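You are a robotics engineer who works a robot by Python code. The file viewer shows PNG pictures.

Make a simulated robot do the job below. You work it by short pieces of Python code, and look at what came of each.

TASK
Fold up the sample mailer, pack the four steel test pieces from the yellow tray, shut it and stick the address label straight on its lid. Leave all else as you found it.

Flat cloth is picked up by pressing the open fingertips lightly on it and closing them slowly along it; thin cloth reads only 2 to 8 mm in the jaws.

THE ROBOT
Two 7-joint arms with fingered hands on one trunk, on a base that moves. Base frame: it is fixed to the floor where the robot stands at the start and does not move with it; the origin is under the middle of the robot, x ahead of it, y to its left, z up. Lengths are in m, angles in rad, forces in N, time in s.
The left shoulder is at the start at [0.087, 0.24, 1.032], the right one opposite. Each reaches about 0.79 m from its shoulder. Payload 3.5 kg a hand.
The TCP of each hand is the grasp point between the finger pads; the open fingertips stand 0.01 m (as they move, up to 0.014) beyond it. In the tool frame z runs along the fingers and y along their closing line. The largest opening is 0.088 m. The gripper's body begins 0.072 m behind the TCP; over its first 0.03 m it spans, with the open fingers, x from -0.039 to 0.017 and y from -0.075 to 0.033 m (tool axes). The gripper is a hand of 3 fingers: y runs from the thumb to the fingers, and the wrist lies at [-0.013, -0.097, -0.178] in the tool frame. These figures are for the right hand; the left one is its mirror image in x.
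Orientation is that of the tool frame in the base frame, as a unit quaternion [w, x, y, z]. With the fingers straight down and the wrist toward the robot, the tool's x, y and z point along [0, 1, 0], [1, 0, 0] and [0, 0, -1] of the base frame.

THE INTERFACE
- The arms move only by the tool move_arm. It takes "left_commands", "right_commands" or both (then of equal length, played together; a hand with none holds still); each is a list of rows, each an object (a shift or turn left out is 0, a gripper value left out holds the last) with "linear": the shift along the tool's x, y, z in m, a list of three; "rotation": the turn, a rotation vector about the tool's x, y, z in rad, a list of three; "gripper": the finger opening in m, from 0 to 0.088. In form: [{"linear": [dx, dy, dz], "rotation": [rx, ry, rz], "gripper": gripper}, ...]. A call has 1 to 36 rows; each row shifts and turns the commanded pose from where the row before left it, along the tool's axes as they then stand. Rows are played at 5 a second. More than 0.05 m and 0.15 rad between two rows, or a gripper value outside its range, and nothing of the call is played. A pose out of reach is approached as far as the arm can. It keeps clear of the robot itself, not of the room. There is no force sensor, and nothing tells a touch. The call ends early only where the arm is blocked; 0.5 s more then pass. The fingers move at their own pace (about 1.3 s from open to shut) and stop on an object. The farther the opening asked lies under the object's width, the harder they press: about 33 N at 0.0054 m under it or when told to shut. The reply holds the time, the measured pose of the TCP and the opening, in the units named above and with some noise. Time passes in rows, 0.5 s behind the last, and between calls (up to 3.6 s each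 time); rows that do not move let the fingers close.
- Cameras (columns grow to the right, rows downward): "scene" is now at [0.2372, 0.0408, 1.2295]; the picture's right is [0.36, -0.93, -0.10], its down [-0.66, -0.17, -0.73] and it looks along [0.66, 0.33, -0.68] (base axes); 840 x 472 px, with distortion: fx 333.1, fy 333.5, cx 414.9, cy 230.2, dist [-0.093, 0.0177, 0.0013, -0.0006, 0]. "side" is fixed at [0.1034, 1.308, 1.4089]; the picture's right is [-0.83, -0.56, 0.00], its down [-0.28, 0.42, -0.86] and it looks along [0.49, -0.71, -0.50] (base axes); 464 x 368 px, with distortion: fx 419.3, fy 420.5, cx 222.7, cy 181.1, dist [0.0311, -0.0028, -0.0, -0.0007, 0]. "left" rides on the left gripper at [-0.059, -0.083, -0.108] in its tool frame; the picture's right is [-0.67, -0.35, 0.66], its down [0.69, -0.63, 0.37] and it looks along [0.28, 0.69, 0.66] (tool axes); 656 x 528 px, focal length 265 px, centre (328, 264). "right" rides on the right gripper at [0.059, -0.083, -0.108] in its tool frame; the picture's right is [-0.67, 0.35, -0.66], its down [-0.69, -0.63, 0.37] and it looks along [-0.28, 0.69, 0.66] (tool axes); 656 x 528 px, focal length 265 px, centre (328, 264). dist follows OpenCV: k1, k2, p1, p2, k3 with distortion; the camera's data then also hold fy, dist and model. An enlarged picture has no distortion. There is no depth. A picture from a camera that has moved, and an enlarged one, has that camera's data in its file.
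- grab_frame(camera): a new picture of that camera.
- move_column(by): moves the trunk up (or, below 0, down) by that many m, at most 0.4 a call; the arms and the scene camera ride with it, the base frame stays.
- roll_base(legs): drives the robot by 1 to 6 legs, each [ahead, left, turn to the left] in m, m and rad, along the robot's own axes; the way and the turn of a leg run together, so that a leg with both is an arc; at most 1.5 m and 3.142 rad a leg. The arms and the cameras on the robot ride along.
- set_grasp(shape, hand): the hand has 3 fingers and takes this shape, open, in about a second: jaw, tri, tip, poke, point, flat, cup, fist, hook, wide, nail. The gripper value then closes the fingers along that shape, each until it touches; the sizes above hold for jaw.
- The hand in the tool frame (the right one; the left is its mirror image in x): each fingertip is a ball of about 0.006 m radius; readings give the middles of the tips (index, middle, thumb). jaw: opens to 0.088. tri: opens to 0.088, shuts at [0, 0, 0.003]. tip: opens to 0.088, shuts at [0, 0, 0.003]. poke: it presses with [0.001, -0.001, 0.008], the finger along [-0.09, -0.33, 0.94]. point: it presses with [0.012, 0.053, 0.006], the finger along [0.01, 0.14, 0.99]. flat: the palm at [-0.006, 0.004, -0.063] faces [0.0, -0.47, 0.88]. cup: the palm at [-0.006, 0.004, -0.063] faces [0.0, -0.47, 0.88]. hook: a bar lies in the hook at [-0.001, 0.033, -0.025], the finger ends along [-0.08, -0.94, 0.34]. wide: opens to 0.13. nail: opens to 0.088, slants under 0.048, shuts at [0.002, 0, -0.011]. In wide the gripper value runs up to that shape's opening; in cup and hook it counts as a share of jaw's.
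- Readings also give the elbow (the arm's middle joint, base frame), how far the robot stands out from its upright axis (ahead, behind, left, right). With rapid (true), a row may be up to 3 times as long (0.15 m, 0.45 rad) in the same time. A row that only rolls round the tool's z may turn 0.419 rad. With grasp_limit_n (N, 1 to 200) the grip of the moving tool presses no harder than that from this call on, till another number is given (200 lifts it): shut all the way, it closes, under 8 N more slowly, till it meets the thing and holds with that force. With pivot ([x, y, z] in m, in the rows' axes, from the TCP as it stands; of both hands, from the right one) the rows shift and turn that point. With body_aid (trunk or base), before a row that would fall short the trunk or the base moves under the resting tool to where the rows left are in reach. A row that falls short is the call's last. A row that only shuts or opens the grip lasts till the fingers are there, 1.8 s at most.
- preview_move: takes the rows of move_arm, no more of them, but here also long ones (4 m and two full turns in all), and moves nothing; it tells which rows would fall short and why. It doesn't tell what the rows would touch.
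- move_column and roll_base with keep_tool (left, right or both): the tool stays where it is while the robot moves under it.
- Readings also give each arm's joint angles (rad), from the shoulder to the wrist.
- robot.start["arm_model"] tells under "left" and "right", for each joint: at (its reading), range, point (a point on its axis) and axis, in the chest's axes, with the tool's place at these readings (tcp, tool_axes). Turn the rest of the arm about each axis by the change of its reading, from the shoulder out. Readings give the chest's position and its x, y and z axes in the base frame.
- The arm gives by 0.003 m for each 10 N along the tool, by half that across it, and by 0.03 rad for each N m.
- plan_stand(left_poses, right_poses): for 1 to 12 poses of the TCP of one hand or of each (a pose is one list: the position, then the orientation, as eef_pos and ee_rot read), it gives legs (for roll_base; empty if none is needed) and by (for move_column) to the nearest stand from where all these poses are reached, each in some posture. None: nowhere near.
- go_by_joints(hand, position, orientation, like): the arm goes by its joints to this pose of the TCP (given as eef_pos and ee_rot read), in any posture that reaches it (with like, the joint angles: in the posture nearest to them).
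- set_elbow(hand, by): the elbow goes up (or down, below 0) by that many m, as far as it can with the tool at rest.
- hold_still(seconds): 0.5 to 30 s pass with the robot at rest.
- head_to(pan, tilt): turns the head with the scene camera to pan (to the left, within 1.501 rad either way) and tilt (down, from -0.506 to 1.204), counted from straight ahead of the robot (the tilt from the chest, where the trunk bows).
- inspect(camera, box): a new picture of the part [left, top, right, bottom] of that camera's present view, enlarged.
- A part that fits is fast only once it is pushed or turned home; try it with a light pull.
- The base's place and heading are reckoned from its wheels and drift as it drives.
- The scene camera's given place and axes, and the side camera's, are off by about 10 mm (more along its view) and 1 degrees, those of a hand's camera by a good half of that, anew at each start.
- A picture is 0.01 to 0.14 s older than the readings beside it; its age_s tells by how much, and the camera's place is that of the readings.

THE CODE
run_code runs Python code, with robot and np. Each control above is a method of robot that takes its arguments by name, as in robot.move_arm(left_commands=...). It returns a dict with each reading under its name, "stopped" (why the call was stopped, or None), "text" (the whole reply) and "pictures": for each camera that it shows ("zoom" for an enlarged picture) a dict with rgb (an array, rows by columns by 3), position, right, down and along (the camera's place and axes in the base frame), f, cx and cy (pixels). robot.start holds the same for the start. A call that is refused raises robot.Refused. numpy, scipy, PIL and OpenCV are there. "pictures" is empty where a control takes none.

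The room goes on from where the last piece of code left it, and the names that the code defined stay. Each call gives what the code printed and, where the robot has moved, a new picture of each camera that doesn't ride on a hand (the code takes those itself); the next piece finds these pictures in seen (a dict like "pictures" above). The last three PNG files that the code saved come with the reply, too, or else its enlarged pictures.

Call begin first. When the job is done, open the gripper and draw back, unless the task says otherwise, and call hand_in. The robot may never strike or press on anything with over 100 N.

Request:
begin()

```text
The code runs in /workdir/runs/start0.
t: 0.0
left_eef_pos: [0.3571, 0.433, 1.1113]
left_ee_rot: [0.0, 0.706, 0.708, 0.0]
left_gripper_width: 0.0876
left_shape: jaw
left_fingertips: [[-0.0055, 0.0488, 0.0019], [0.0098, 0.0492, 0.0038], [0.0, -0.0499, 0.0012]]
left_joint angles: [-0.38, 1.625, 1.571, 1.976, 2.569, -2.211, 1.227]
left_elbow: [0.081, 0.5402, 1.0838]
right_eef_pos: [0.4047, -0.0114, 1.0632]
right_ee_rot: [0.0, 0.707, 0.707, -0.002]
right_gripper_width: 0.0876
right_shape: jaw
right_fingertips: [[0.0046, 0.0483, 0.0023], [-0.0089, 0.05, 0.0021], [0.0007, -0.0498, 0.0006]]
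right_joint angles: [2.477, 0.909, -1.319, 2.129, -2.115, 1.958, -2.012]
right_elbow: [0.3352, -0.3117, 1.2501]
trunk travel left (down, up): [-0.125, 0.33]
robot x, y, heading: [0.0032, 0.0009, 0.002]
stands out: [0.469, 0.238, 0.606, 0.365]
chest position: [0.0579, 0.002, 1.039]
chest axes: [[0.9587, -0.0004, -0.2843], [0.0, 1.0, -0.0015], [0.2843, 0.0014, 0.9587]]
head pan, tilt: [0.382, 0.478]
at 0 s; pictures: scene, side
```

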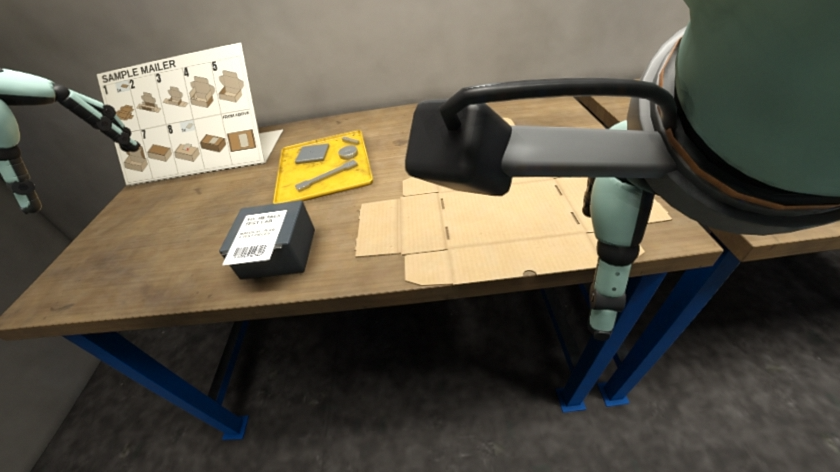

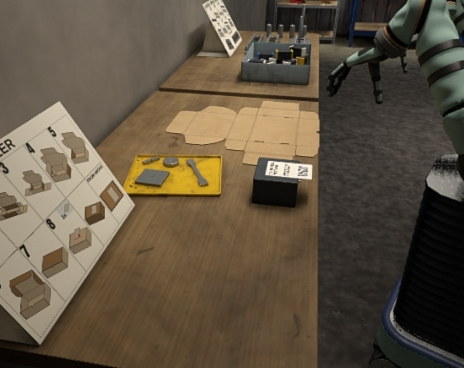

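```python
print(robot.start.keys())
print(robot.start['text'] if 'text' in robot.start else '')
print(robot.start['arm_model'])
r=robot.inspect(camera='scene',box=[90,35,290,195])
print(r['text'])
from PIL import Image
Image.fromarray(r['pictures']['zoom']['rgb']).save('card.png')
print(r['pictures']['zoom']['rgb'].shape)
```

```text
dict_keys(['stopped', 'text', 't', 'left_eef_pos', 'left_ee_rot', 'left_gripper_width', 'left_shape', 'left_fingertips', 'left_joint angles', 'left_elbow', 'right_eef_pos', 'right_ee_rot', 'right_gripper_width', 'right_shape', 'right_fingertips', 'right_joint angles', 'right_elbow', 'trunk travel left (down, up)', 'robot x, y, heading', 'stands out', 'chest position', 'chest axes', 'head pan, tilt', 'pictures', 'arm_model'])
t: 0.0
left_eef_pos: [0.3571, 0.433, 1.1113]
left_ee_rot: [0.0, 0.706, 0.708, 0.0]
left_gripper_width: 0.0876
left_shape: jaw
left_fingertips: [[-0.0055, 0.0488, 0.0019], [0.0098, 0.0492, 0.0038], [0.0, -0.0499, 0.0012]]
left_joint angles: [-0.38, 1.625, 1.571, 1.976, 2.569, -2.211, 1.227]
left_elbow: [0.081, 0.5402, 1.0838]
right_eef_pos: [0.4047, -0.0114, 1.0632]
right_ee_rot: [0.0, 0.707, 0.707, -0.002]
right_gripper_width: 0.0876
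right_shape: jaw
right_fingertips: [[0.0046, 0.0483, 0.0023], [-0.0089, 0.05, 0.0021], [0.0007, -0.0498, 0.0006]]
right_joint angles: [2.477, 0.909, -1.319, 2.129, -2.115, 1.958, -2.012]
right_elbow: [0.3352, -0.3117, 1.2501]
trunk travel left (down, up): [-0.125, 0.33]
robot x, y, heading: [0.0032, 0.0009, 0.002]
stands out: [0.469, 0.238, 0.606, 0.365]
chest position: [0.0579, 0.002, 1.039]
chest axes: [[0.9587, -0.0004, -0.2843], [0.0, 1.0, -0.0015], [0.2843, 0.0014, 0.9587]]
head pan, tilt: [0.382, 0.478]
{'left': {'at': [-0.38118, 1.62403, 1.57062, 1.97554, 2.56982, -2.21151, 1.22679], 'range': [[-1.15192, 2.96706], [-0.40143, 2.56563], [-2.56563, 2.56563], [0.03491, 2.51327], [-2.86234, 2.86234], [-2.86234, 2.86234], [-3.00197, 3.00197]], 'point': [[0.0365, 0.1715, 0.0008], [0.029, 0.2385, 0.0022], [0.0208, 0.3282, 0.0086], [0.0118, 0.5366, 0.0506], [0.0469, 0.5239, 0.1389], [0.1179, 0.4419, 0.3002], [0.1622, 0.4419, 0.2676]], 'axis': [[0.0013, -0.9549, -0.2969], [0.9293, 0.1108, -0.3524], [0.0915, -0.9933, -0.0711], [0.9292, 0.1108, -0.3526], [-0.3652, 0.4223, -0.8297], [-0.886, -0.2911, -0.361], [-0.8055, -0.0014, 0.5925]], 'slides': [False, False, False, False, False, False, False], 'tcp': [0.2617, 0.4295, 0.1576], 'tool_axes': [[0.0001, 1.0, 0.0025], [0.958, -0.0008, 0.2867], [0.2867, 0.0024, -0.958]]}, 'right': {'at': [2.47715, 0.90984, -1.31964, 2.12983, -2.11586, 1.95774, -2.01254], 'range': [[-1.15192, 2.96706], [-0.40143, 2.56563], [-2.56563, 2.56563], [0.03491, 2.51327], [-2.86234, 2.86234], [-2.86234, 2.86234], [-3.00197, 3.00197]], 'point': [[0.0366, -0.1745, 0.0003], [0.0488, -0.2314, 0.0342], [0.0943, -0.2637, 0.1053], [0.2045, -0.3121, 0.2807], [0.2059, -0.2169, 0.2925], [0.1779, -0.0264, 0.2659], [0.2222, -0.0263, 0.2333]], 'axis': [[-0.0005, -0.9558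, 0.2942], [0.7891, -0.1811, -0.5869], [0.5032, -0.3573, 0.7868], [-0.8519, -0.0524, 0.5211], [-0.144, 0.9801, -0.1369], [-0.0623, 0.3718, -0.9262], [0.8049, 0.002, -0.5934]], 'slides': [False, False, False, False, False, False, False], 'tcp': [0.3216, -0.0133, 0.1232], 'tool_axes': [[-0.0011, 1.0, 0.0018], [0.9583, 0.0005, 0.2857], [0.2857, 0.0021, -0.9583]]}}
2.60 times; it has an f, cx and cy of its own
(475, 840, 3)
at 0 s; pictures: card.png
```

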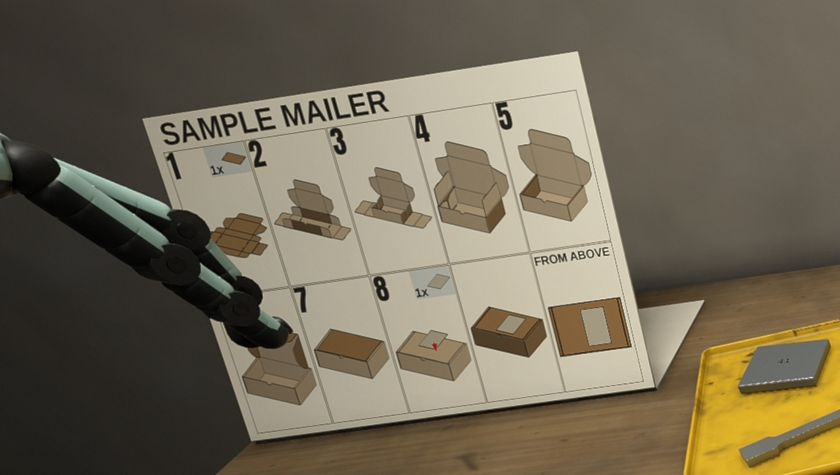

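```python
import numpy as np, cv2
from PIL import Image, ImageDraw
from scipy.spatial.transform import Rotation as Rot, Slerp
np.set_printoptions(precision=4, suppress=True, linewidth=150)
S={'last':robot.start}
def q2R(q): return Rot.from_quat([q[1],q[2],q[3],q[0]]).as_matrix()
def R2q(R):
    q=Rot.from_matrix(R).as_quat(); return [float(q[3]),float(q[0]),float(q[1]),float(q[2])]
def upd(r):
    if 'left_eef_pos' in r: S['last']=r
    return r
def pose(h):
    r=S['last']; return np.array(r[h+'_eef_pos'],float), q2R(r[h+'_ee_rot'])
def save(p,name,scale=1):
    a=p['rgb'] if isinstance(p,dict) else p
    im=Image.fromarray(np.asarray(a,np.uint8))
    if scale!=1: im=im.resize((int(im.width*scale),int(im.height*scale)),Image.LANCZOS)
    im.save(name)
def zoom(cam,box,name=None):
    r=robot.inspect(camera=cam,box=[int(b) for b in box]); p=r['pictures']['zoom']
    if name: save(p,name)
    return p
def grab(cam,name=None,scale=1):
    r=upd(robot.grab_frame(camera=cam)); p=r['pictures'][cam]
    if name: save(p,name,scale)
    return p
p=grab('scene'); print({k:(v if k!='rgb' else v.shape) for k,v in p.items()})
p=grab('left','l.png'); print({k:(v if k!='rgb' else v.shape) for k,v in p.items()})
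p=grab('right','r.png')
z=zoom('side',[150,80,330,220],'s.png');print({k:(v if k!='rgb' else v.shape) for k,v in z.items()})
```

```text
{'position': array([0.2372, 0.0408, 1.2295]), 'right': array([ 0.3569, -0.9283, -0.1045]), 'down': array([-0.6616, -0.1722, -0.7298]), 'along': array([ 0.6595,  0.3296, -0.6756]), 'f': 333.1, 'cx': 414.9, 'cy': 230.2, 'fy': 333.5, 'dist': array([-0.093 ,  0.0177,  0.0013, -0.0006,  0.    ]), 'model': 'radial', 'age_s': 0.036, 'rgb': (472, 840, 3)}
{'position': array([0.2735, 0.3735, 1.2206]), 'right': array([-0.3511, -0.6685, -0.6556]), 'down': array([-0.6281,  0.6874, -0.3646]), 'along': array([ 0.6944,  0.2838, -0.6612]), 'f': 264.8, 'cx': 328.0, 'cy': 264.0, 'age_s': 0.046, 'rgb': (528, 656, 3)}
{'position': array([0.1034, 1.308 , 1.4089]), 'right': array([-0.8257, -0.5641,  0.    ]), 'down': array([-0.2842,  0.416 , -0.8638]), 'along': array([ 0.4873, -0.7132, -0.5038]), 'f': 1082.3, 'cx': 187.4, 'cy': 266.6, 'age_s': 0.019, 'rgb': (374, 464, 3)}
at 0 s; pictures: l.png, r.png, s.png
```

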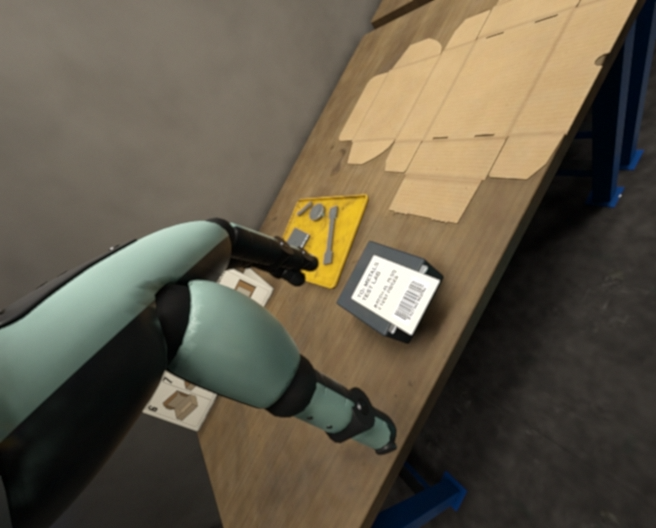

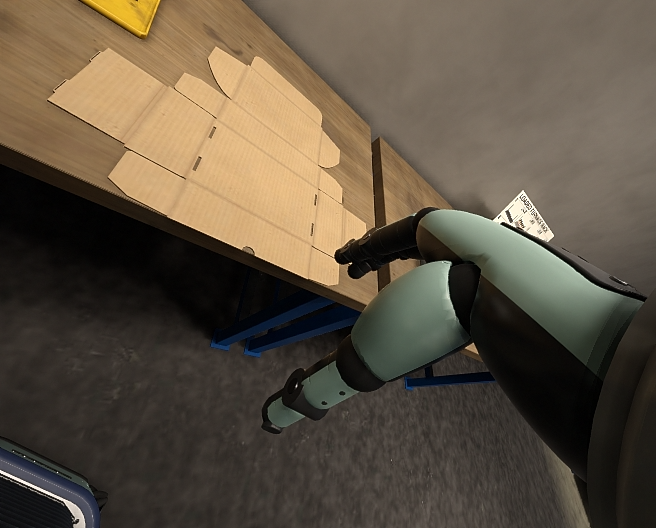

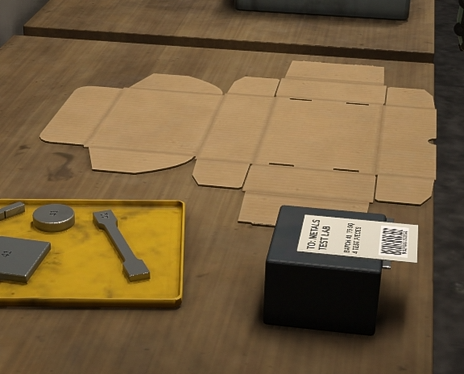

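```python
def ray(p,uv):
    u,v=uv
    f=p['f']; fy=p.get('fy',f)
    if 'dist' in p and p['dist'] is not None and np.any(np.array(p['dist'])!=0):
        K=np.array([[f,0,p['cx']],[0,fy,p['cy']],[0,0,1.]])
        x,y=cv2.undistortPointsIter(np.array([[[u,v]]],float),K,np.array(p['dist'],float),None,None,(3,50,1e-9))[0,0]
    else: x,y=(u-p['cx'])/f,(v-p['cy'])/fy
    d=x*np.array(p['right'])+y*np.array(p['down'])+np.array(p['along'])
    return np.array(p['position'],float), d/np.linalg.norm(d)
def onz(p,uv,z):
    o,d=ray(p,uv); return o+d*(z-o[2])/d[2]
def onplane(p,uv,pt,n):
    o,d=ray(p,uv); n=np.array(n,float); return o+d*((np.array(pt)-o)@n)/(d@n)
def proj(p,X):
    X=np.atleast_2d(np.array(X,float))-np.array(p['position'])
    c=np.stack([X@np.array(p['right']),X@np.array(p['down']),X@np.array(p['along'])],1)
    x,y=c[:,0]/c[:,2],c[:,1]/c[:,2]
    if 'dist' in p and p['dist'] is not None:
        k1,k2,p1,p2,k3=p['dist']; r2=x*x+y*y; s=1+k1*r2+k2*r2*r2+k3*r2**3
        x,y=x*s+2*p1*x*y+p2*(r2+2*x*x), y*s+p1*(r2+2*y*y)+2*p2*x*y
    return np.stack([p['f']*x+p['cx'],p.get('fy',p['f'])*y+p['cy']],1)
def tri(*obs):
    A=np.zeros((3,3));b=np.zeros(3);rs=[]
    for p,uv in obs:
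        o,d=ray(p,uv);M=np.eye(3)-np.outer(d,d);A+=M;b+=M@o;rs.append((o,M))
    X=np.linalg.solve(A,b); return X,[float(np.linalg.norm(M@(X-o))) for o,M in rs]
RD=np.array([[0,1,0],[1,0,0],[0,0,-1.]]).T  # columns tool x,y,z
def Rz(a): return Rot.from_euler('z',a,degrees=True).as_matrix()
def Ry(a): return Rot.from_euler('y',a,degrees=True).as_matrix()
def Rx(a): return Rot.from_euler('x',a,degrees=True).as_matrix()
def interp(p0,R0,wps,step,rstep):
    out=[]
    for w in wps:
        p1=np.array(w[0],float) if w[0] is not None else p0
        R1=w[1] if len(w)>1 and w[1] is not None else R0
        g=w[2] if len(w)>2 else None
        rv=Rot.from_matrix(R0.T@R1).as_rotvec()
        n=max(1,int(np.ceil(np.linalg.norm(p1-p0)/step-1e-6)),int(np.ceil(np.linalg.norm(rv)/rstep-1e-6)))
        for i in range(1,n+1):
            out.append((p0+(p1-p0)*i/n, R0@Rot.from_rotvec(rv*i/n).as_matrix(), g))
        p0,R0=p1,R1
    return out
def torows(p0,R0,seq):
    rows=[]
    for p,R,g in seq:
        row={'linear':[float(x) for x in R0.T@(p-p0)],'rotation':[float(x) for x in Rot.from_matrix(R0.T@R).as_rotvec()]}
        if g is not None: row['gripper']=float(g)
        rows.append(row); p0,R0=p,R
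    return rows
def status(r=None):
    r=r or S['last']
    for h in ('left','right'):
        print(h,np.array(r[h+'_eef_pos']),'q',np.array(r[h+'_ee_rot']),'g',r[h+'_gripper_width'],r[h+'_shape'],'j',np.array(r[h+'_joint angles']),'el',r[h+'_elbow'])
    print('t',r['t'],'chest',r['chest position'],'base',r['robot x, y, heading'],'stopped',r['stopped'])
def preview(h,wps,step=0.045,rstep=0.14):
    p0,R0=pose(h); seq=interp(p0,R0,wps,step,rstep)
    if len(seq)>36: seq=interp(p0,R0,wps,1,1)
    r=robot.preview_move(**{h+'_commands':torows(p0,R0,seq)}); return r['text']
print(preview('left',[([0.30,0.50,1.15],RD)]))
print(preview('right',[([0.35,-0.35,1.10],RD)]))
```

```text
every row is in reach
left fingertips at the last pose, as now bent (base frame): [[0.348, 0.494, 1.15], [0.349, 0.508, 1.149], [0.249, 0.499, 1.151]]
right hand would fall short: row 1, 2, 3, 4, 5, 6, 7, 8 (row 1: the arm would meet the robot's body; short by 0.032 m and 0.0 rad; another posture of the arm reaches the last pose; with body_aid the robot looks for a place from which the rows are in reach)
right fingertips at the last pose, as now bent (base frame): [[0.398, -0.345, 1.098], [0.399, -0.359, 1.097], [0.299, -0.35, 1.099]]
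at 0 s; pictures: scene, side
```

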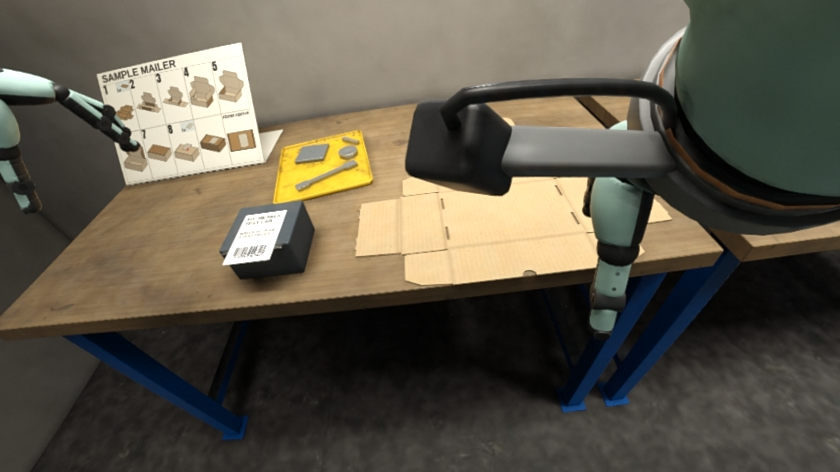

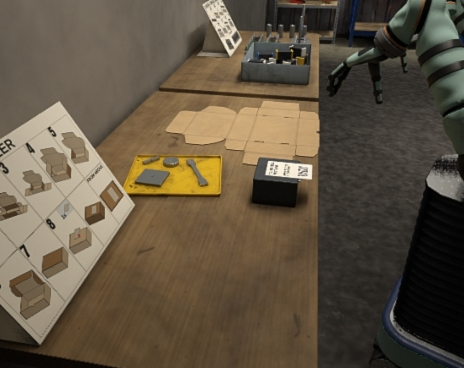

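```python
sc=grab('scene'); sd=grab('side'); L=grab('left'); Rr=grab('right')
zs=zoom('side',[150,80,330,220])
# left flap outer corners etc.
print('left flap near corner',tri((sc,(356,256)),(Rr,(48,100)),(L,(457,222))))
print('left flap far corner',tri((sc,(361,204)),(Rr,(107,48)),(L,(390,209)),(zs,(238,221))))
print('notch',tri((sc,(529,274)),(Rr,(248,251)),(L,(602,61)),(zs,(434,141))))
for z in (0.74,0.78,0.8):
    print(z,onz(sc,(0,331),z),onz(sc,(720,251),z),onz(sc,(575,96),z))
```

```text
left flap near corner (array([0.54  , 0.309 , 0.8277]), [0.003358851095285227, 0.0024993859670501247, 0.0010610935111078248])
left flap far corner (array([0.672 , 0.3674, 0.8265]), [0.0035498982158254345, 0.004568248371610759, 0.00277471720995634, 0.0040128024285091555])
notch (array([0.5759, 0.0313, 0.8303]), [0.003957050963189055, 0.0038934997269984267, 0.0038038633585103575, 0.003673879106742521])
0.74 [0.1957 1.0353 0.74  ] [ 0.8108 -0.3154  0.74  ] [ 1.5302 -0.0315  0.74  ]
0.78 [0.1991 0.954  0.78  ] [ 0.764  -0.2863  0.78  ] [ 1.4245 -0.0256  0.78  ]
0.8 [0.2008 0.9134 0.8   ] [ 0.7405 -0.2718  0.8   ] [ 1.3717 -0.0226  0.8   ]
at 0 s; pictures: 014_zoom.png
```

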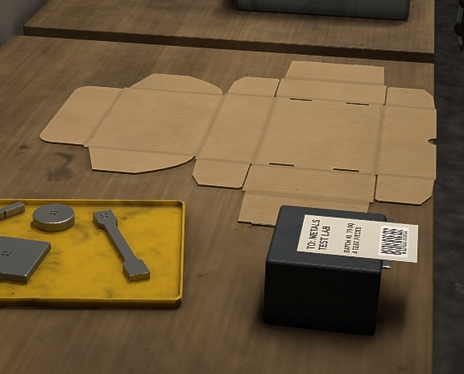

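```python
def rect(p,z,c,ang,w,h,res=0.001,name=None,grid=0.05):
    # image up = direction ang (deg), centre c
    a=np.radians(ang); ux=np.array([np.cos(a),np.sin(a),0]); uy=np.array([-np.sin(a),np.cos(a),0])
    W=int(w/res);H=int(h/res)
    jj,ii=np.meshgrid(np.arange(W),np.arange(H))
    X=np.array([c[0],c[1],z])+((H/2-ii)*res)[...,None]*ux+((W/2-jj)*res)[...,None]*uy
    uv=proj(p,X.reshape(-1,3)).reshape(H,W,2).astype(np.float32)
    dep=(X-np.array(p['position']))@np.array(p['along'])
    uv[dep<0.01]=-10
    im=cv2.remap(np.asarray(p['rgb'],np.uint8),uv[...,0],uv[...,1],cv2.INTER_CUBIC)
    if name: save(im,name)
    return im
a=rect(Rr,0.828,(0.75,0.15),24.5,0.9,0.7,name='a.png')
a=rect(L,0.828,(0.75,0.15),24.5,0.9,0.7,name='b.png')
a=rect(zs,0.828,(0.75,0.15),24.5,0.9,0.7,name='c.png')
```

```text
at 0 s; pictures: a.png, b.png, c.png
```

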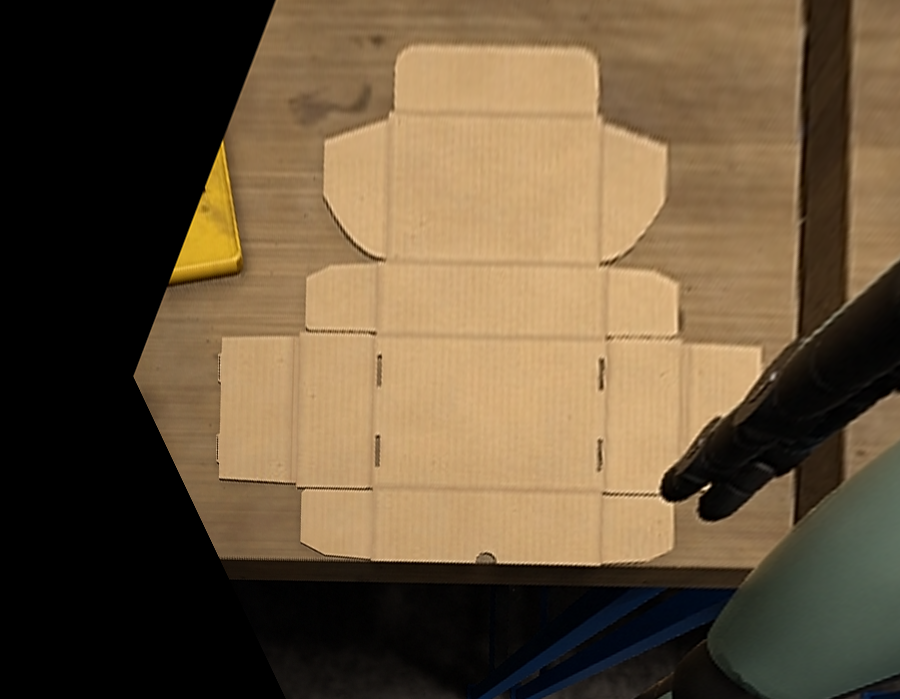

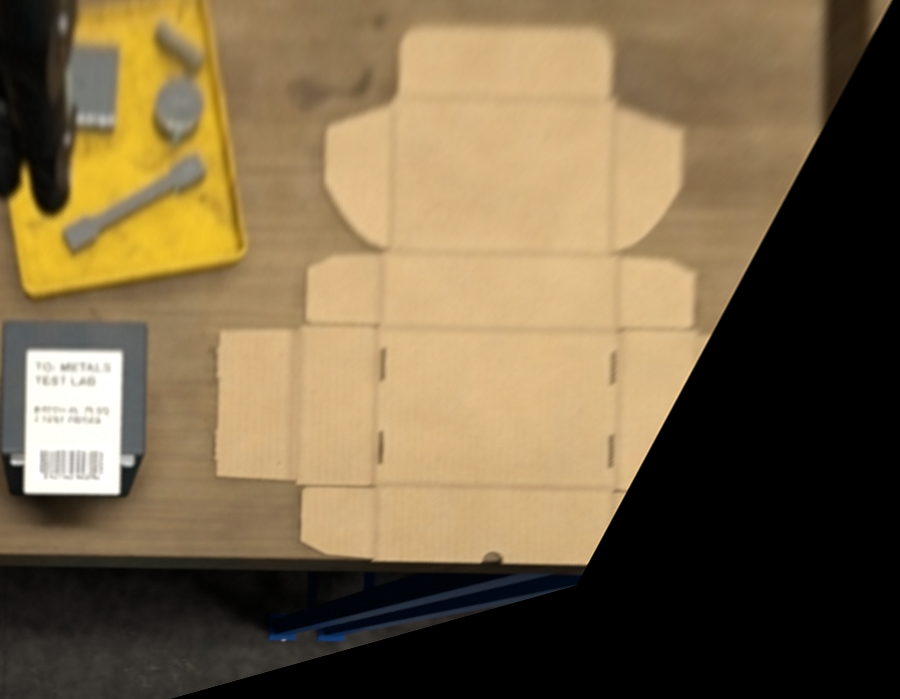

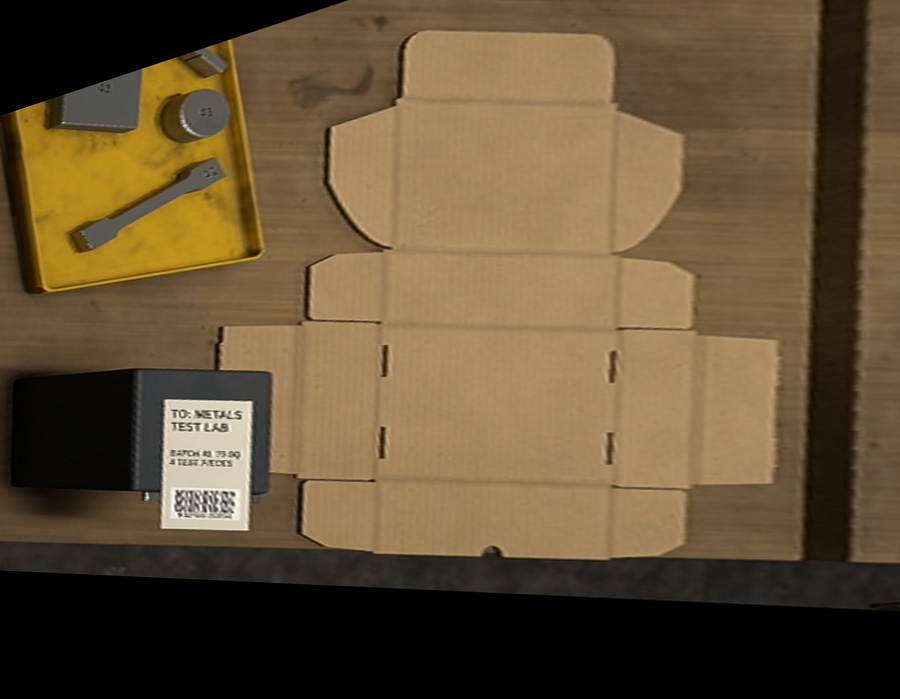

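```python
CMD={}
def go(h,wps,step=0.03,rstep=0.12,quiet=False,**kw):
    p0,R0=pose(h); seq=interp(p0,R0,wps,step,rstep); rows=torows(p0,R0,seq)
    for i in range(0,len(rows),36):
        r=upd(robot.move_arm(**{h+'_commands':rows[i:i+36]},**kw))
        if r['stopped']: print('STOPPED',r['stopped']); break
    p,R=pose(h)
    if not quiet: print(h,'at',p,'err',(p-seq[-1][0])*1000,'rot err',round(float(np.degrees(Rot.from_matrix(R.T@seq[-1][1]).magnitude())),2),'g',r[h+'_gripper_width'],'t',r['t'])
    return r
r=go('left',[([0.28,0.50,1.10],RD)])
print(r['text']); print(r['pictures'].keys())
zoom('scene',[100,60,190,130],'a.png');zoom('scene',[170,50,260,125],'b.png');zoom('scene',[110,105,270,190],'c.png')
```

```text
left at [0.2779 0.4995 1.1029] err [-2.1 -0.5  2.9] rot err 0.11 g 0.0876 t 1.9
t: 1.9
left_eef_pos: [0.2779, 0.4995, 1.1029]
left_ee_rot: [0.0, 0.707, 0.707, -0.001]
left_gripper_width: 0.0876
left_shape: jaw
left_fingertips: [[-0.0055, 0.0488, 0.0019], [0.0098, 0.0492, 0.0038], [0.0, -0.0499, 0.0012]]
left_joint angles: [-0.585, 1.377, 1.822, 1.946, 2.721, -2.353, 1.059]
left_elbow: [0.013, 0.5329, 1.0459]
right_eef_pos: [0.4049, -0.0116, 1.0632]
right_ee_rot: [0.0, 0.707, 0.707, -0.002]
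right_gripper_width: 0.0877
right_shape: jaw
right_fingertips: [[0.0046, 0.0483, 0.0023], [-0.0089, 0.05, 0.0021], [0.0007, -0.0498, 0.0006]]
right_joint angles: [2.473, 0.909, -1.321, 2.129, -2.117, 1.955, -2.012]
right_elbow: [0.3352, -0.3117, 1.2501]
left joints allow a turn about the tool's z of: [0.349, -1.047]
trunk travel left (down, up): [-0.125, 0.33]
robot x, y, heading: [0.0032, 0.0009, 0.002]
stands out: [0.469, 0.238, 0.601, 0.365]
chest position: [0.057, 0.0015, 1.0387]
chest axes: [[0.9593, -0.0004, -0.2825], [-0.0001, 1.0, -0.0016], [0.2825, 0.0015, 0.9593]]
head pan, tilt: [0.382, 0.478]
dict_keys([])
at 2 s; pictures: scene, side, a.png, b.png, c.png
```

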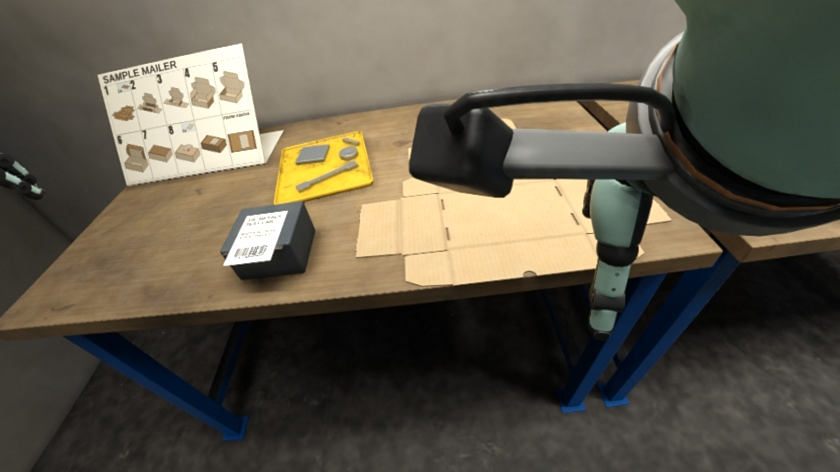

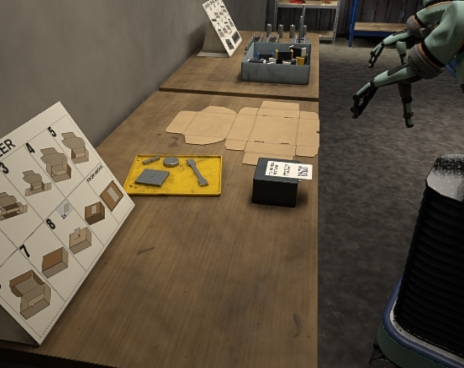

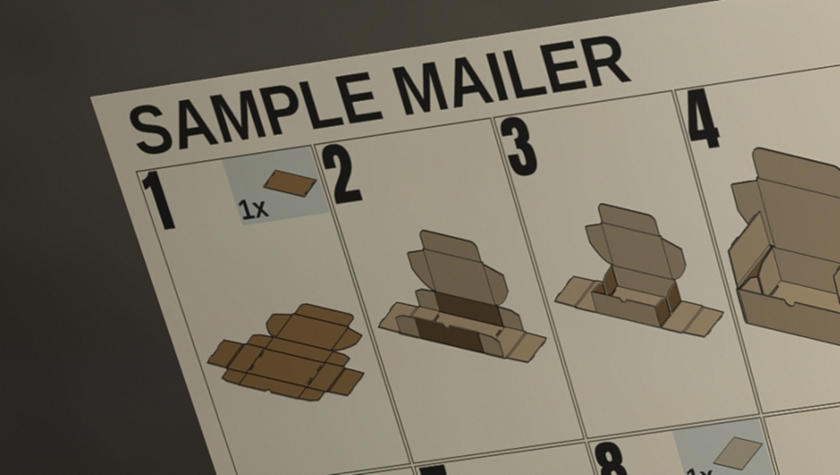

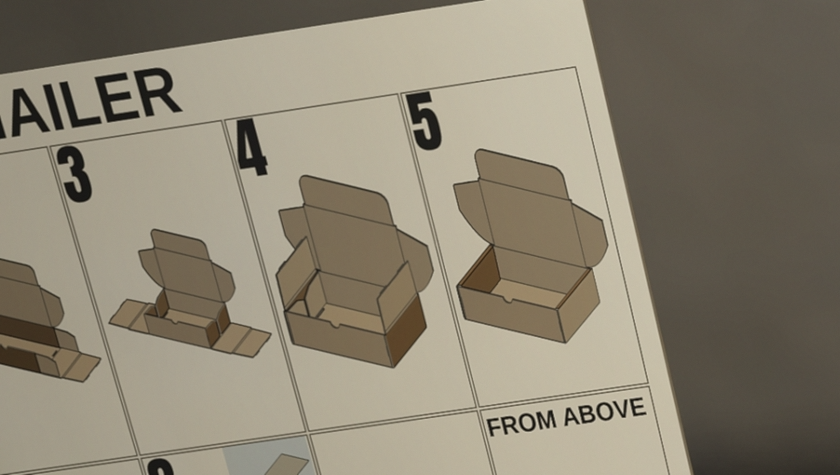

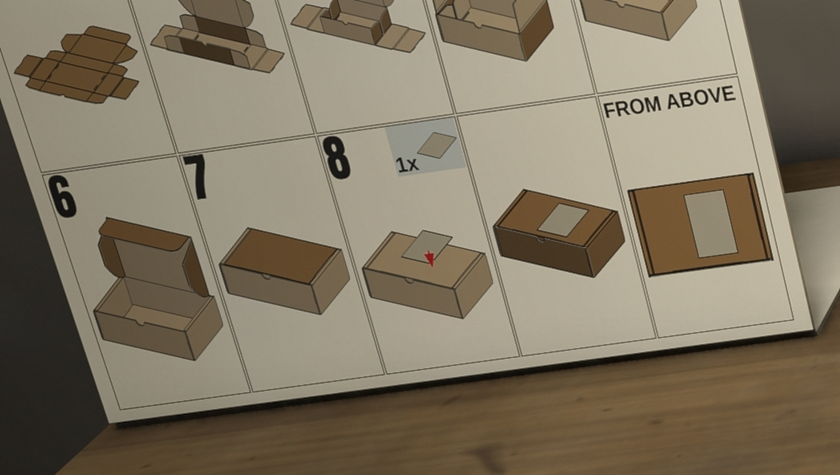

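```python
AM=robot.start['arm_model']
def chest(r=None):
    r=r or S['last']; return np.array(r['chest position']), np.array(r['chest axes']).T
def fk_c(h,q):
    m=AM[h]; R=np.eye(3); t=np.zeros(3); pts=[];axs=[]
    for i in range(7):
        a=np.array(m['axis'][i]);a=a/np.linalg.norm(a);p=np.array(m['point'][i])
        pts.append(R@p+t);axs.append(R@a)
        Ri=Rot.from_rotvec(a*(q[i]-m['at'][i])).as_matrix()
        t=R@(p-Ri@p)+t; R=R@Ri
    return R@np.array(m['tcp'])+t, R@np.array(m['tool_axes']).T, np.array(pts), np.array(axs)
def fk(h,q,ch=None):
    c,C=ch or chest(); p,R,pts,ax=fk_c(h,q); return C@p+c, C@R, pts@C.T+c, ax@C.T
for h in('left','right'):
    p,R,pts,ax=fk(h,S['last'][h+'_joint angles']); print(p,pose(h)[0]);print(pts)
r=upd(robot.move_column(by=0.2)); print(r['text'])
```

```text
[0.2743 0.4981 1.1033] [0.2779 0.4995 1.1029]
[[0.0922 0.173  1.0289]
 [0.0825 0.2394 1.035 ]
 [0.0569 0.3259 1.0314]
 [0.0119 0.5333 1.0472]
 [0.0633 0.5449 1.1272]
 [0.1772 0.5107 1.281 ]
 [0.2104 0.5106 1.2371]]
[ 0.4012 -0.0116  1.0647] [ 0.4049 -0.0116  1.0632]
[[ 0.0922 -0.173   1.0289]
 [ 0.1135 -0.2299  1.058 ]
 [ 0.1775 -0.2621  1.1132]
 [ 0.3333 -0.3102  1.2498]
 [ 0.3382 -0.215   1.2604]
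 [ 0.3041 -0.0245  1.2424]
 [ 0.3373 -0.0244  1.1985]]
t: 4.9
left_eef_pos: [0.2785, 0.4995, 1.301]
left_ee_rot: [0.001, 0.708, 0.706, -0.002]
left_gripper_width: 0.0876
left_shape: jaw
left_fingertips: [[-0.0055, 0.0488, 0.0019], [0.0098, 0.0492, 0.0038], [0.0, -0.0499, 0.0012]]
left_joint angles: [-0.841, 1.541, 1.576, 1.878, 2.433, -1.939, 0.805]
left_elbow: [-0.0419, 0.5335, 1.2999]
right_eef_pos: [0.4059, -0.0098, 1.2608]
right_ee_rot: [-0.001, 0.706, 0.708, 0.001]
right_gripper_width: 0.0877
right_shape: jaw
right_fingertips: [[0.0046, 0.0483, 0.0023], [-0.0089, 0.05, 0.0021], [0.0007, -0.0498, 0.0006]]
right_joint angles: [2.272, 0.852, -1.541, 1.963, -2.026, 1.632, -2.025]
right_elbow: [0.2564, -0.3031, 1.4764]
trunk travel left (down, up): [-0.325, 0.13]
robot x, y, heading: [0.0032, 0.0009, 0.002]
stands out: [0.47, 0.23, 0.601, 0.363]
chest position: [-0.0138, 0.0018, 1.2468]
chest axes: [[0.9988, -0.0001, -0.0492], [0.0, 1.0, -0.0016], [0.0492, 0.0016, 0.9988]]
head pan, tilt: [0.382, 0.478]
at 5 s; pictures: scene, side
```

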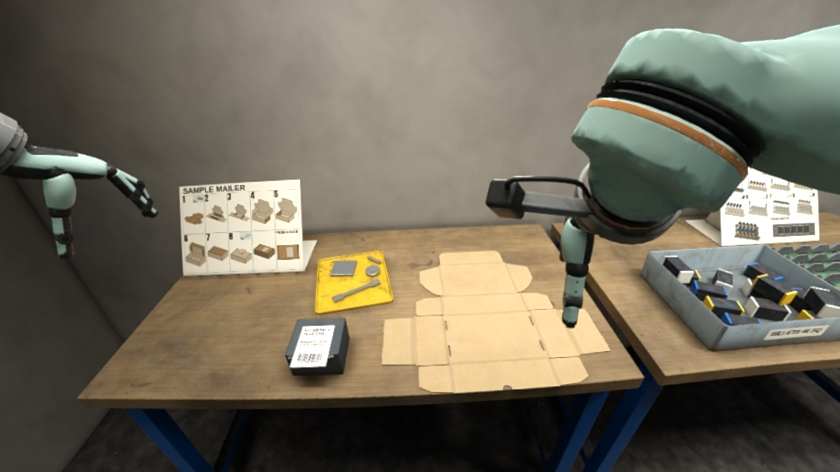

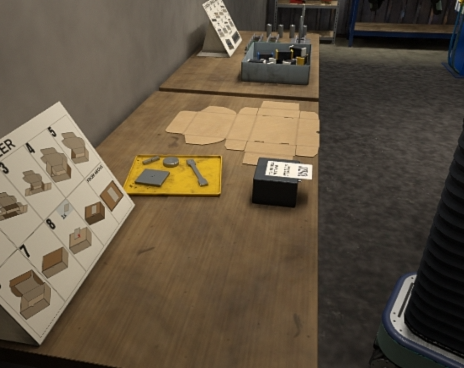

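```python
r=upd(robot.roll_base(legs=[[0,0,0.408],[0.205,-0.207,0]])); print(r['text'])
r=upd(robot.head_to(pan=0,tilt=0.95))
```

```text
t: 8.8
left_eef_pos: [0.3326, 0.462, 1.3027]
left_ee_rot: [0.001, 0.548, 0.836, 0.0]
left_gripper_width: 0.0876
left_shape: jaw
left_fingertips: [[-0.0055, 0.0488, 0.0019], [0.0098, 0.0492, 0.0038], [0.0, -0.0499, 0.0012]]
left_joint angles: [-0.843, 1.541, 1.58, 1.876, 2.435, -1.943, 0.806]
left_elbow: [0.0269, 0.3669, 1.2971]
right_eef_pos: [0.6532, 0.0456, 1.2622]
right_ee_rot: [-0.002, 0.547, 0.837, 0.0]
right_gripper_width: 0.0877
right_shape: jaw
right_fingertips: [[0.0046, 0.0483, 0.0023], [-0.0089, 0.05, 0.0021], [0.0007, -0.0498, 0.0006]]
right_joint angles: [2.274, 0.852, -1.541, 1.965, -2.026, 1.635, -2.026]
right_elbow: [0.6338, -0.2847, 1.4759]
trunk travel left (down, up): [-0.323, 0.132]
robot x, y, heading: [0.2761, -0.107, 0.412]
stands out: [0.47, 0.262, 0.599, 0.365]
chest position: [0.2644, -0.1113, 1.2484]
chest axes: [[0.9151, 0.4001, -0.0498], [-0.4006, 0.9162, -0.0003], [0.0456, 0.0202, 0.9988]]
head pan, tilt: [0.38, 0.478]
at 10 s; pictures: scene, side
```

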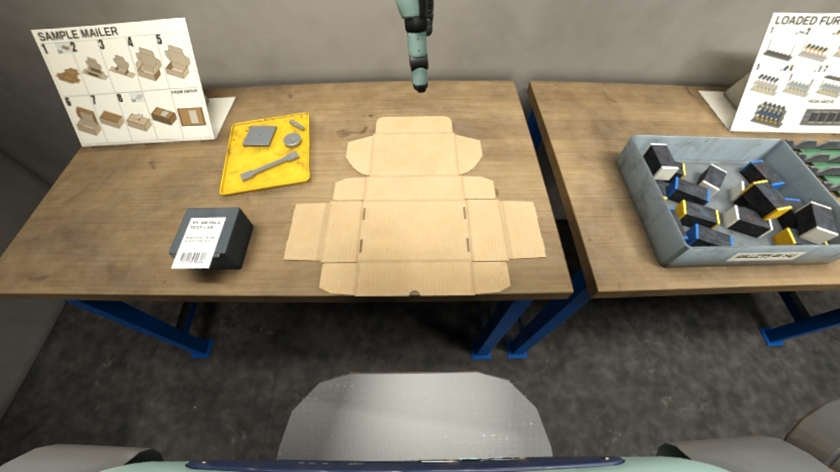

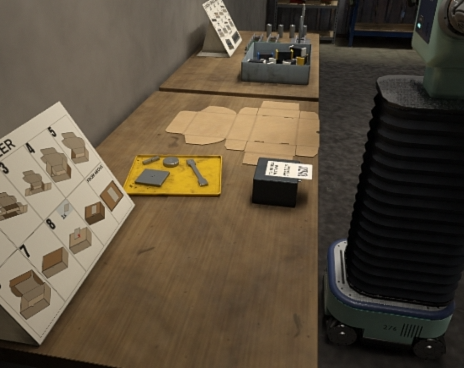

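```python
W0=np.array([0.2761,-0.107,0.]); WR=Rot.from_euler('z',0.412).as_matrix()
def b2w(p): return WR.T@(np.array(p,float)-W0)
def w2b(p): return WR@np.array(p,float)+W0
def picw(p):
    q=dict(p); q['position']=b2w(p['position'])
    for k in('right','down','along'): q[k]=WR.T@np.array(p[k])
    return q
def pose(h):
    r=S['last']; R=q2R(r[h+'_ee_rot']); return b2w(r[h+'_eef_pos']), WR.T@R
def chest(r=None):
    r=r or S['last']; return b2w(r['chest position']), WR.T@np.array(r['chest axes']).T
def zoom(cam,box,name=None):
    r=upd(robot.inspect(camera=cam,box=[int(b) for b in box])); p=picw(r['pictures']['zoom'])
    if name: save(p,name)
    return p
def grab(cam,name=None,scale=1):
    r=upd(robot.grab_frame(camera=cam)); p=picw(r['pictures'][cam])
    if name: save(p,name,scale)
    return p
def joints(h): return np.array(S['last'][h+'_joint angles'])
def status():
    r=S['last']
    for h in ('left','right'):
        p,R=pose(h)
        print(h,p,'z',R[:,2].round(2),'y',R[:,1].round(2),'g',r[h+'_gripper_width'],r[h+'_shape'],'j',joints(h).round(2),'el',b2w(r[h+'_elbow']).round(2))
    print('t',r['t'],'chest',chest()[0],'base',r['robot x, y, heading'],'stopped',r['stopped'])
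def ik(h,p,R,q0,ch=None,it=80):
    lim=np.array(AM[h]['range']); q=np.array(q0,float); ch=ch or chest(); mid=lim.mean(1)
    for k in range(it):
        pp,RR,pts,ax=fk(h,q,ch)
        e=np.r_[p-pp,0.3*Rot.from_matrix(R@RR.T).as_rotvec()]
        if np.linalg.norm(e)<2e-4: return q,True
        J=np.r_[np.cross(ax,pp-pts).T,0.3*ax.T]
        free=np.ones(7)
        for _ in range(2):
            Jf=J*free; dq=Jf.T@np.linalg.solve(Jf@Jf.T+4e-4*np.eye(6),e)
            bad=((q<=lim[:,0]+0.051)&(dq<0))|((q>=lim[:,1]-0.051)&(dq>0))
            if not bad.any(): break
            free[bad]=0
        n=np.abs(dq).max()
        if n>0.4: dq*=0.4/n
        q=np.clip(q+dq,lim[:,0]+0.05,lim[:,1]-0.05)
    return q,False
rng=np.random.default_rng(0)
def iks(h,p,R,n=30,ch=None):
    lim=np.array(AM[h]['range']); out=[]
    for i in range(n):
        q,ok=ik(h,np.array(p,float),R,rng.uniform(lim[:,0],lim[:,1]),ch)
        if ok:
            m=np.minimum(q-lim[:,0],lim[:,1]-q).min(); out.append((m,q,fk(h,q,ch)[2]))
    out.sort(key=lambda x:-x[0]); return out
status()
for h,s in(('left',1),('right',-1)):
    for m,q,pts in iks(h,[0.47,0.1*s,0.84],RD,30)[:10]: print(h,round(m,2),q.round(2),'el',pts[3].round(2))
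sc=grab('scene'); rect(sc,0.828,(0.6,0.1),0,0.9,0.7,name='a.png')
```

```text
left [0.2791 0.5016 1.3021] z [ 0. -0. -1.] y [ 1. -0.  0.] g 0.0876 jaw j [-0.84  1.54  1.58  1.88  2.43 -1.94  0.81] el [-0.04  0.53  1.3 ]
right [ 0.4062 -0.0087  1.2625] z [-0.  0. -1.] y [ 1.  0. -0.] g 0.0877 jaw j [ 2.27  0.85 -1.54  1.96 -2.03  1.63 -2.03] el [ 0.26 -0.31  1.48]
t 10.1 chest [-0.0148  0.002   1.2484] base [0.276, -0.107, 0.412] stopped None
left 0.82 [ 0.54  0.45 -0.82  1.7   0.58 -1.55  1.45] el [0.19 0.34 1.01]
left 0.52 [ 0.31  0.11 -0.43  1.68  0.35 -1.55  1.01] el [0.13 0.26 0.96]
left 0.4 [ 0.27  0.   -0.33  1.68  0.27 -1.53  0.87] el [0.12 0.23 0.96]
left 0.36 [ 1.58  0.52 -2.2   1.7   0.8  -1.01  2.51] el [0.34 0.28 1.25]
left 0.06 [ 0.53  0.44 -0.8   1.7   2.81  1.55 -2.62] el [0.19 0.33 1.01]
left 0.06 [ 0.21 -0.35 -0.02  1.68  0.02 -1.4   0.44] el [0.09 0.14 0.97]
left 0.05 [ 0.23 -0.17 -0.18  1.68  2.43  1.48  2.95] el [0.1  0.18 0.96]
left 0.05 [ 0.21 -0.35 -0.02  1.68  0.02 -1.4   0.44] el [0.09 0.13 0.97]
left 0.05 [ 1.78  0.3  -2.52  1.69  0.72 -0.82  2.85] el [0.34 0.21 1.29]
right 0.81 [ 0.71  0.58 -1.06  1.71  0.68 -1.49  1.67] el [ 0.23 -0.36  1.05]
right 0.76 [ 1.27  0.66 -1.8   1.71  0.8  -1.22  2.19] el [ 0.32 -0.34  1.18]
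right 0.48 [ 1.49  0.58 -2.08  1.71  0.8  -1.08  2.4 ] el [ 0.34 -0.3   1.23]
right 0.45 [ 1.51  0.57 -2.12  1.71  0.8  -1.06  2.43] el [ 0.34 -0.3   1.24]
right 0.22 [ 1.67  0.43 -2.35  1.7   0.77 -0.93  2.65] el [ 0.34 -0.25  1.27]
right 0.13 [ 0.21 -0.27 -0.09  1.68  2.4   1.43  2.85] el [ 0.09 -0.15  0.97]
right 0.1 [ 0.21 -0.3  -0.05  1.68  0.05 -1.42  0.49] el [ 0.09 -0.14  0.97]
right 0.09 [ 0.21 -0.31 -0.05  1.68  0.05 -1.41  0.48] el [ 0.09 -0.14  0.97]
right 0.05 [ 0.21 -0.35 -0.02  1.68  0.02 -1.4   0.44] el [ 0.09 -0.13  0.97]
right 0.05 [ 0.21 -0.35 -0.01  1.68  0.02 -1.4   0.44] el [ 0.09 -0.13  0.97]
at 10 s; pictures: a.png
```

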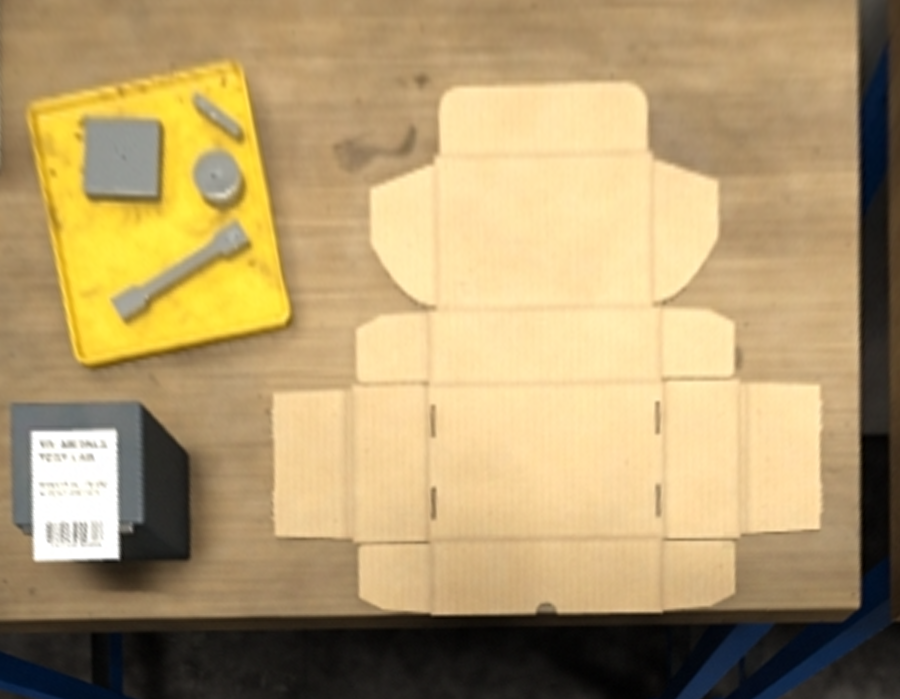

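```python
QN=np.array([0.6,0.5,-0.9,1.7,0.6,-1.5,1.5])
def gj(h,p,R,like=None):
    q,ok=ik(h,np.array(p,float),R,QN if like is None else like)
    print('ik',ok,q.round(2))
    r=upd(robot.go_by_joints(hand=h,position=[float(x) for x in w2b(p)],orientation=R2q(WR@R),like=[float(x) for x in q]))
    if r['stopped']: print('STOPPED',r['stopped'])
    return r
for h,s in(('right',-1),('left',1)):
    try: gj(h,[0.45,0.28*s,1.08],RD)
    except robot.Refused as e: print(h,e)
status()
```

```text
ik True [ 0.6   1.13 -0.33  2.17  1.5  -1.86  1.44]
ik True [ 0.61  1.12 -0.33  2.17  1.5  -1.87  1.44]
left [0.4481 0.2809 1.0797] z [-0. -0. -1.] y [ 1. -0. -0.] g 0.0877 jaw j [ 0.62  1.18 -0.36  2.2   1.51 -1.82  1.46] el [0.18 0.5  1.17]
right [ 0.4502 -0.2807  1.0808] z [ 0. -0. -1.] y [1.   0.01 0.  ] g 0.0877 jaw j [ 0.62  1.18 -0.36  2.2   1.5  -1.81  1.44] el [ 0.17 -0.5   1.17]
t 17.2 chest [-0.0122 -0.      1.2474] base [0.276, -0.107, 0.412] stopped None
at 17 s; pictures: scene, side
```

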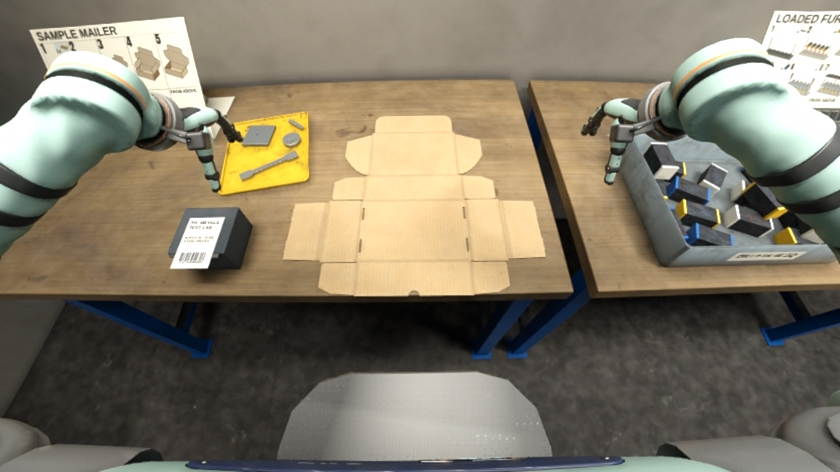

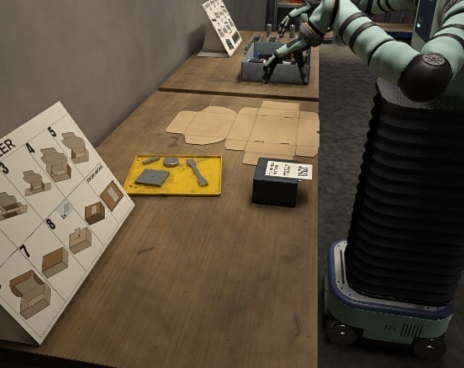

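```python
def Rzy(z,y):
    z=np.array(z,float);z/=np.linalg.norm(z);y=np.array(y,float);y=y-z*(y@z);y/=np.linalg.norm(y)
    return np.array([np.cross(y,z),y,z]).T
print(sc['position'],sc['along'])
Rp=Rzy([0,1,0],[0.75,0,0.66])
print(preview('right',[([0.47,0.0,1.04],Rp)]))
go('right',[([0.47,0.0,1.04],Rp)],step=0.04,rstep=0.14)
status()
def planeview(p,o,ex,ey,w,h,res,lab=True,grid=0.02):
    # image right=ex, image up=ey; w=(min,max), h=(min,max)
    xs=np.arange(w[0],w[1],res); ys=np.arange(h[1],h[0],-res)
    X=np.array(o)+xs[None,:,None]*np.array(ex)+ys[:,None,None]*np.array(ey)
    uv=proj(p,X.reshape(-1,3)).reshape(len(ys),len(xs),2).astype(np.float32)
    im=cv2.remap(np.asarray(p['rgb'],np.uint8),uv[...,0],uv[...,1],cv2.INTER_CUBIC)
    if grid:
        ov=im.copy()
        for x in np.arange(np.ceil(w[0]/grid)*grid,w[1],grid):
            j=int(round((x-w[0])/res)); cv2.line(ov,(j,0),(j,len(ys)),(0,255,255),1)
        for y in np.arange(np.ceil(h[0]/grid)*grid,h[1],grid):
            i=int(round((h[1]-y)/res)); cv2.line(ov,(0,i),(len(xs),i),(0,255,255),1)
        im=cv2.addWeighted(im,0.75,ov,0.25,0)
        for x in np.arange(np.ceil(w[0]/grid)*grid,w[1],grid):
            j=int(round((x-w[0])/res)); cv2.putText(im,'%d'%round(x*1000),(j-10,10),0,0.33,(255,0,0),1)
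        for y in np.arange(np.ceil(h[0]/grid)*grid,h[1],grid):
            i=int(round((h[1]-y)/res)); cv2.putText(im,'%d'%round(y*1000),(0,i+3),0,0.33,(255,0,0),1)
    return im
def zoomat(cam,X,half,name=None,base=None):
    b=base or grab(cam); u,v=proj(b,X)[0]; H,W=b['rgb'].shape[:2]; hv=half*H/W
    u=np.clip(u,half,W-half); v=np.clip(v,hv,H-hv)
    return zoom(cam,[u-half,v-hv,u+half,v+hv],name)
def grip(h,g,n=1,**kw):
    r=upd(robot.move_arm(**{h+'_commands':[{'gripper':float(g)}]*n},**kw)); return r[h+'_gripper_width']
def shape(h,s): return upd(robot.set_grasp(shape=s,hand=h))
def prof():
    p,R=pose('right'); z=zoomat('scene',p-0.04*R[:,2],130)
    im=planeview(z,p,-R[:,2],R[:,1],(-0.03,0.15),(-0.08,0.10),0.0005)
    cv2.putText(im,S['last']['right_shape']+' %.3f'%S['last']['right_gripper_width'],(30,350),0,0.5,(255,255,0),1)
    print(S['last']['right_shape'],S['last']['right_gripper_width'],S['last']['right_fingertips'])
    return im
ims=[prof()]
grip('right',0.03);ims.append(prof())
grip('right',0);ims.append(prof())
shape('right','nail');grip('right',0.048);ims.append(prof());grip('right',0.02);ims.append(prof());grip('right',0.0);ims.append(prof())
save(np.vstack([np.hstack(ims[:3]),np.hstack(ims[3:])]),'a.png')
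ims=[]
for s in('poke','point','flat','hook','tip'):
    shape('right',s);ims.append(prof())
grip('right',0);ims.append(prof())
save(np.vstack([np.hstack(ims[:3]),np.hstack(ims[3:])]),'b.png')
```

```text
[0.0965 0.003  1.4317] [ 0.5408 -0.0001 -0.8411]
every row is in reach
right fingertips at the last pose, as now bent (base frame): [[0.738, 0.098, 1.076], [0.747, 0.103, 1.066], [0.673, 0.069, 1.007]]
right at [0.4699 0.001  1.04  ] err [-0.0746  1.006  -0.    ] rot err 0.53 g 0.0877 t 20.4
left [0.4491 0.2803 1.0805] z [-0. -0. -1.] y [ 1. -0. -0.] g 0.0877 jaw j [ 0.62  1.18 -0.36  2.2   1.51 -1.82  1.46] el [0.17 0.5  1.17]
right [0.4699 0.001  1.04  ] z [ 0.01  1.   -0.  ] y [ 0.76 -0.    0.66] g 0.0877 jaw j [ 0.28  0.06 -0.18  1.49  2.37 -0.94 -0.58] el [ 0.12 -0.25  0.96]
t 20.4 chest [-0.0131  0.0018  1.2482] base [0.276, -0.107, 0.412] stopped None
jaw 0.0877 [[0.0046, 0.0483, 0.0023], [-0.0089, 0.05, 0.0021], [0.0007, -0.0498, 0.0006]]
jaw 0.029 [[0.0051, 0.0198, 0.0038], [-0.0087, 0.0203, 0.0026], [0.0005, -0.0198, 0.0012]]
jaw 0.0001 [[0.0063, 0.0002, 0.0017], [-0.0101, -0.0009, 0.0017], [-0.0007, 0.0046, -0.001]]
nail 0.0485 [[-0.0005, 0.0296, -0.0112], [-0.0068, -0.0037, -0.0398], [0.0001, -0.0301, -0.0115]]
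nail 0.0204 [[0.0017, 0.0153, -0.0104], [-0.0068, -0.0037, -0.0398], [0.0009, -0.0173, -0.012]]
nail 0.0 [[0.0029, 0.0042, -0.01], [-0.0068, -0.0037, -0.0398], [0.0016, -0.0059, -0.0112]]
poke 0.0 [[0.0, 0.0051, 0.0048], [-0.0073, -0.0028, -0.0362], [0.0105, 0.001, -0.0312]]
point 0.0 [[0.0121, 0.0547, -0.0017], [-0.0084, -0.0059, -0.0446], [0.016, 0.0297, -0.0228]]
flat 0.0809 [[0.0096, 0.0798, -0.0194], [-0.0092, 0.0847, -0.0116], [0.0361, 0.0465, -0.0391]]
hook 0.04 [[0.0077, 0.0289, -0.014], [-0.0076, 0.0329, -0.0075], [0.0398, 0.0414, -0.0343]]
tip 0.0767 [[0.0005, 0.0484, 0.0023], [-0.0084, -0.0009, -0.0374], [0.0061, -0.0442, 0.0026]]
tip 0.0 [[0.0027, 0.003, 0.0029], [-0.0087, -0.0041, -0.0393], [0.0, -0.0074, 0.0022]]
at 40 s; pictures: scene, side, a.png, b.png
```

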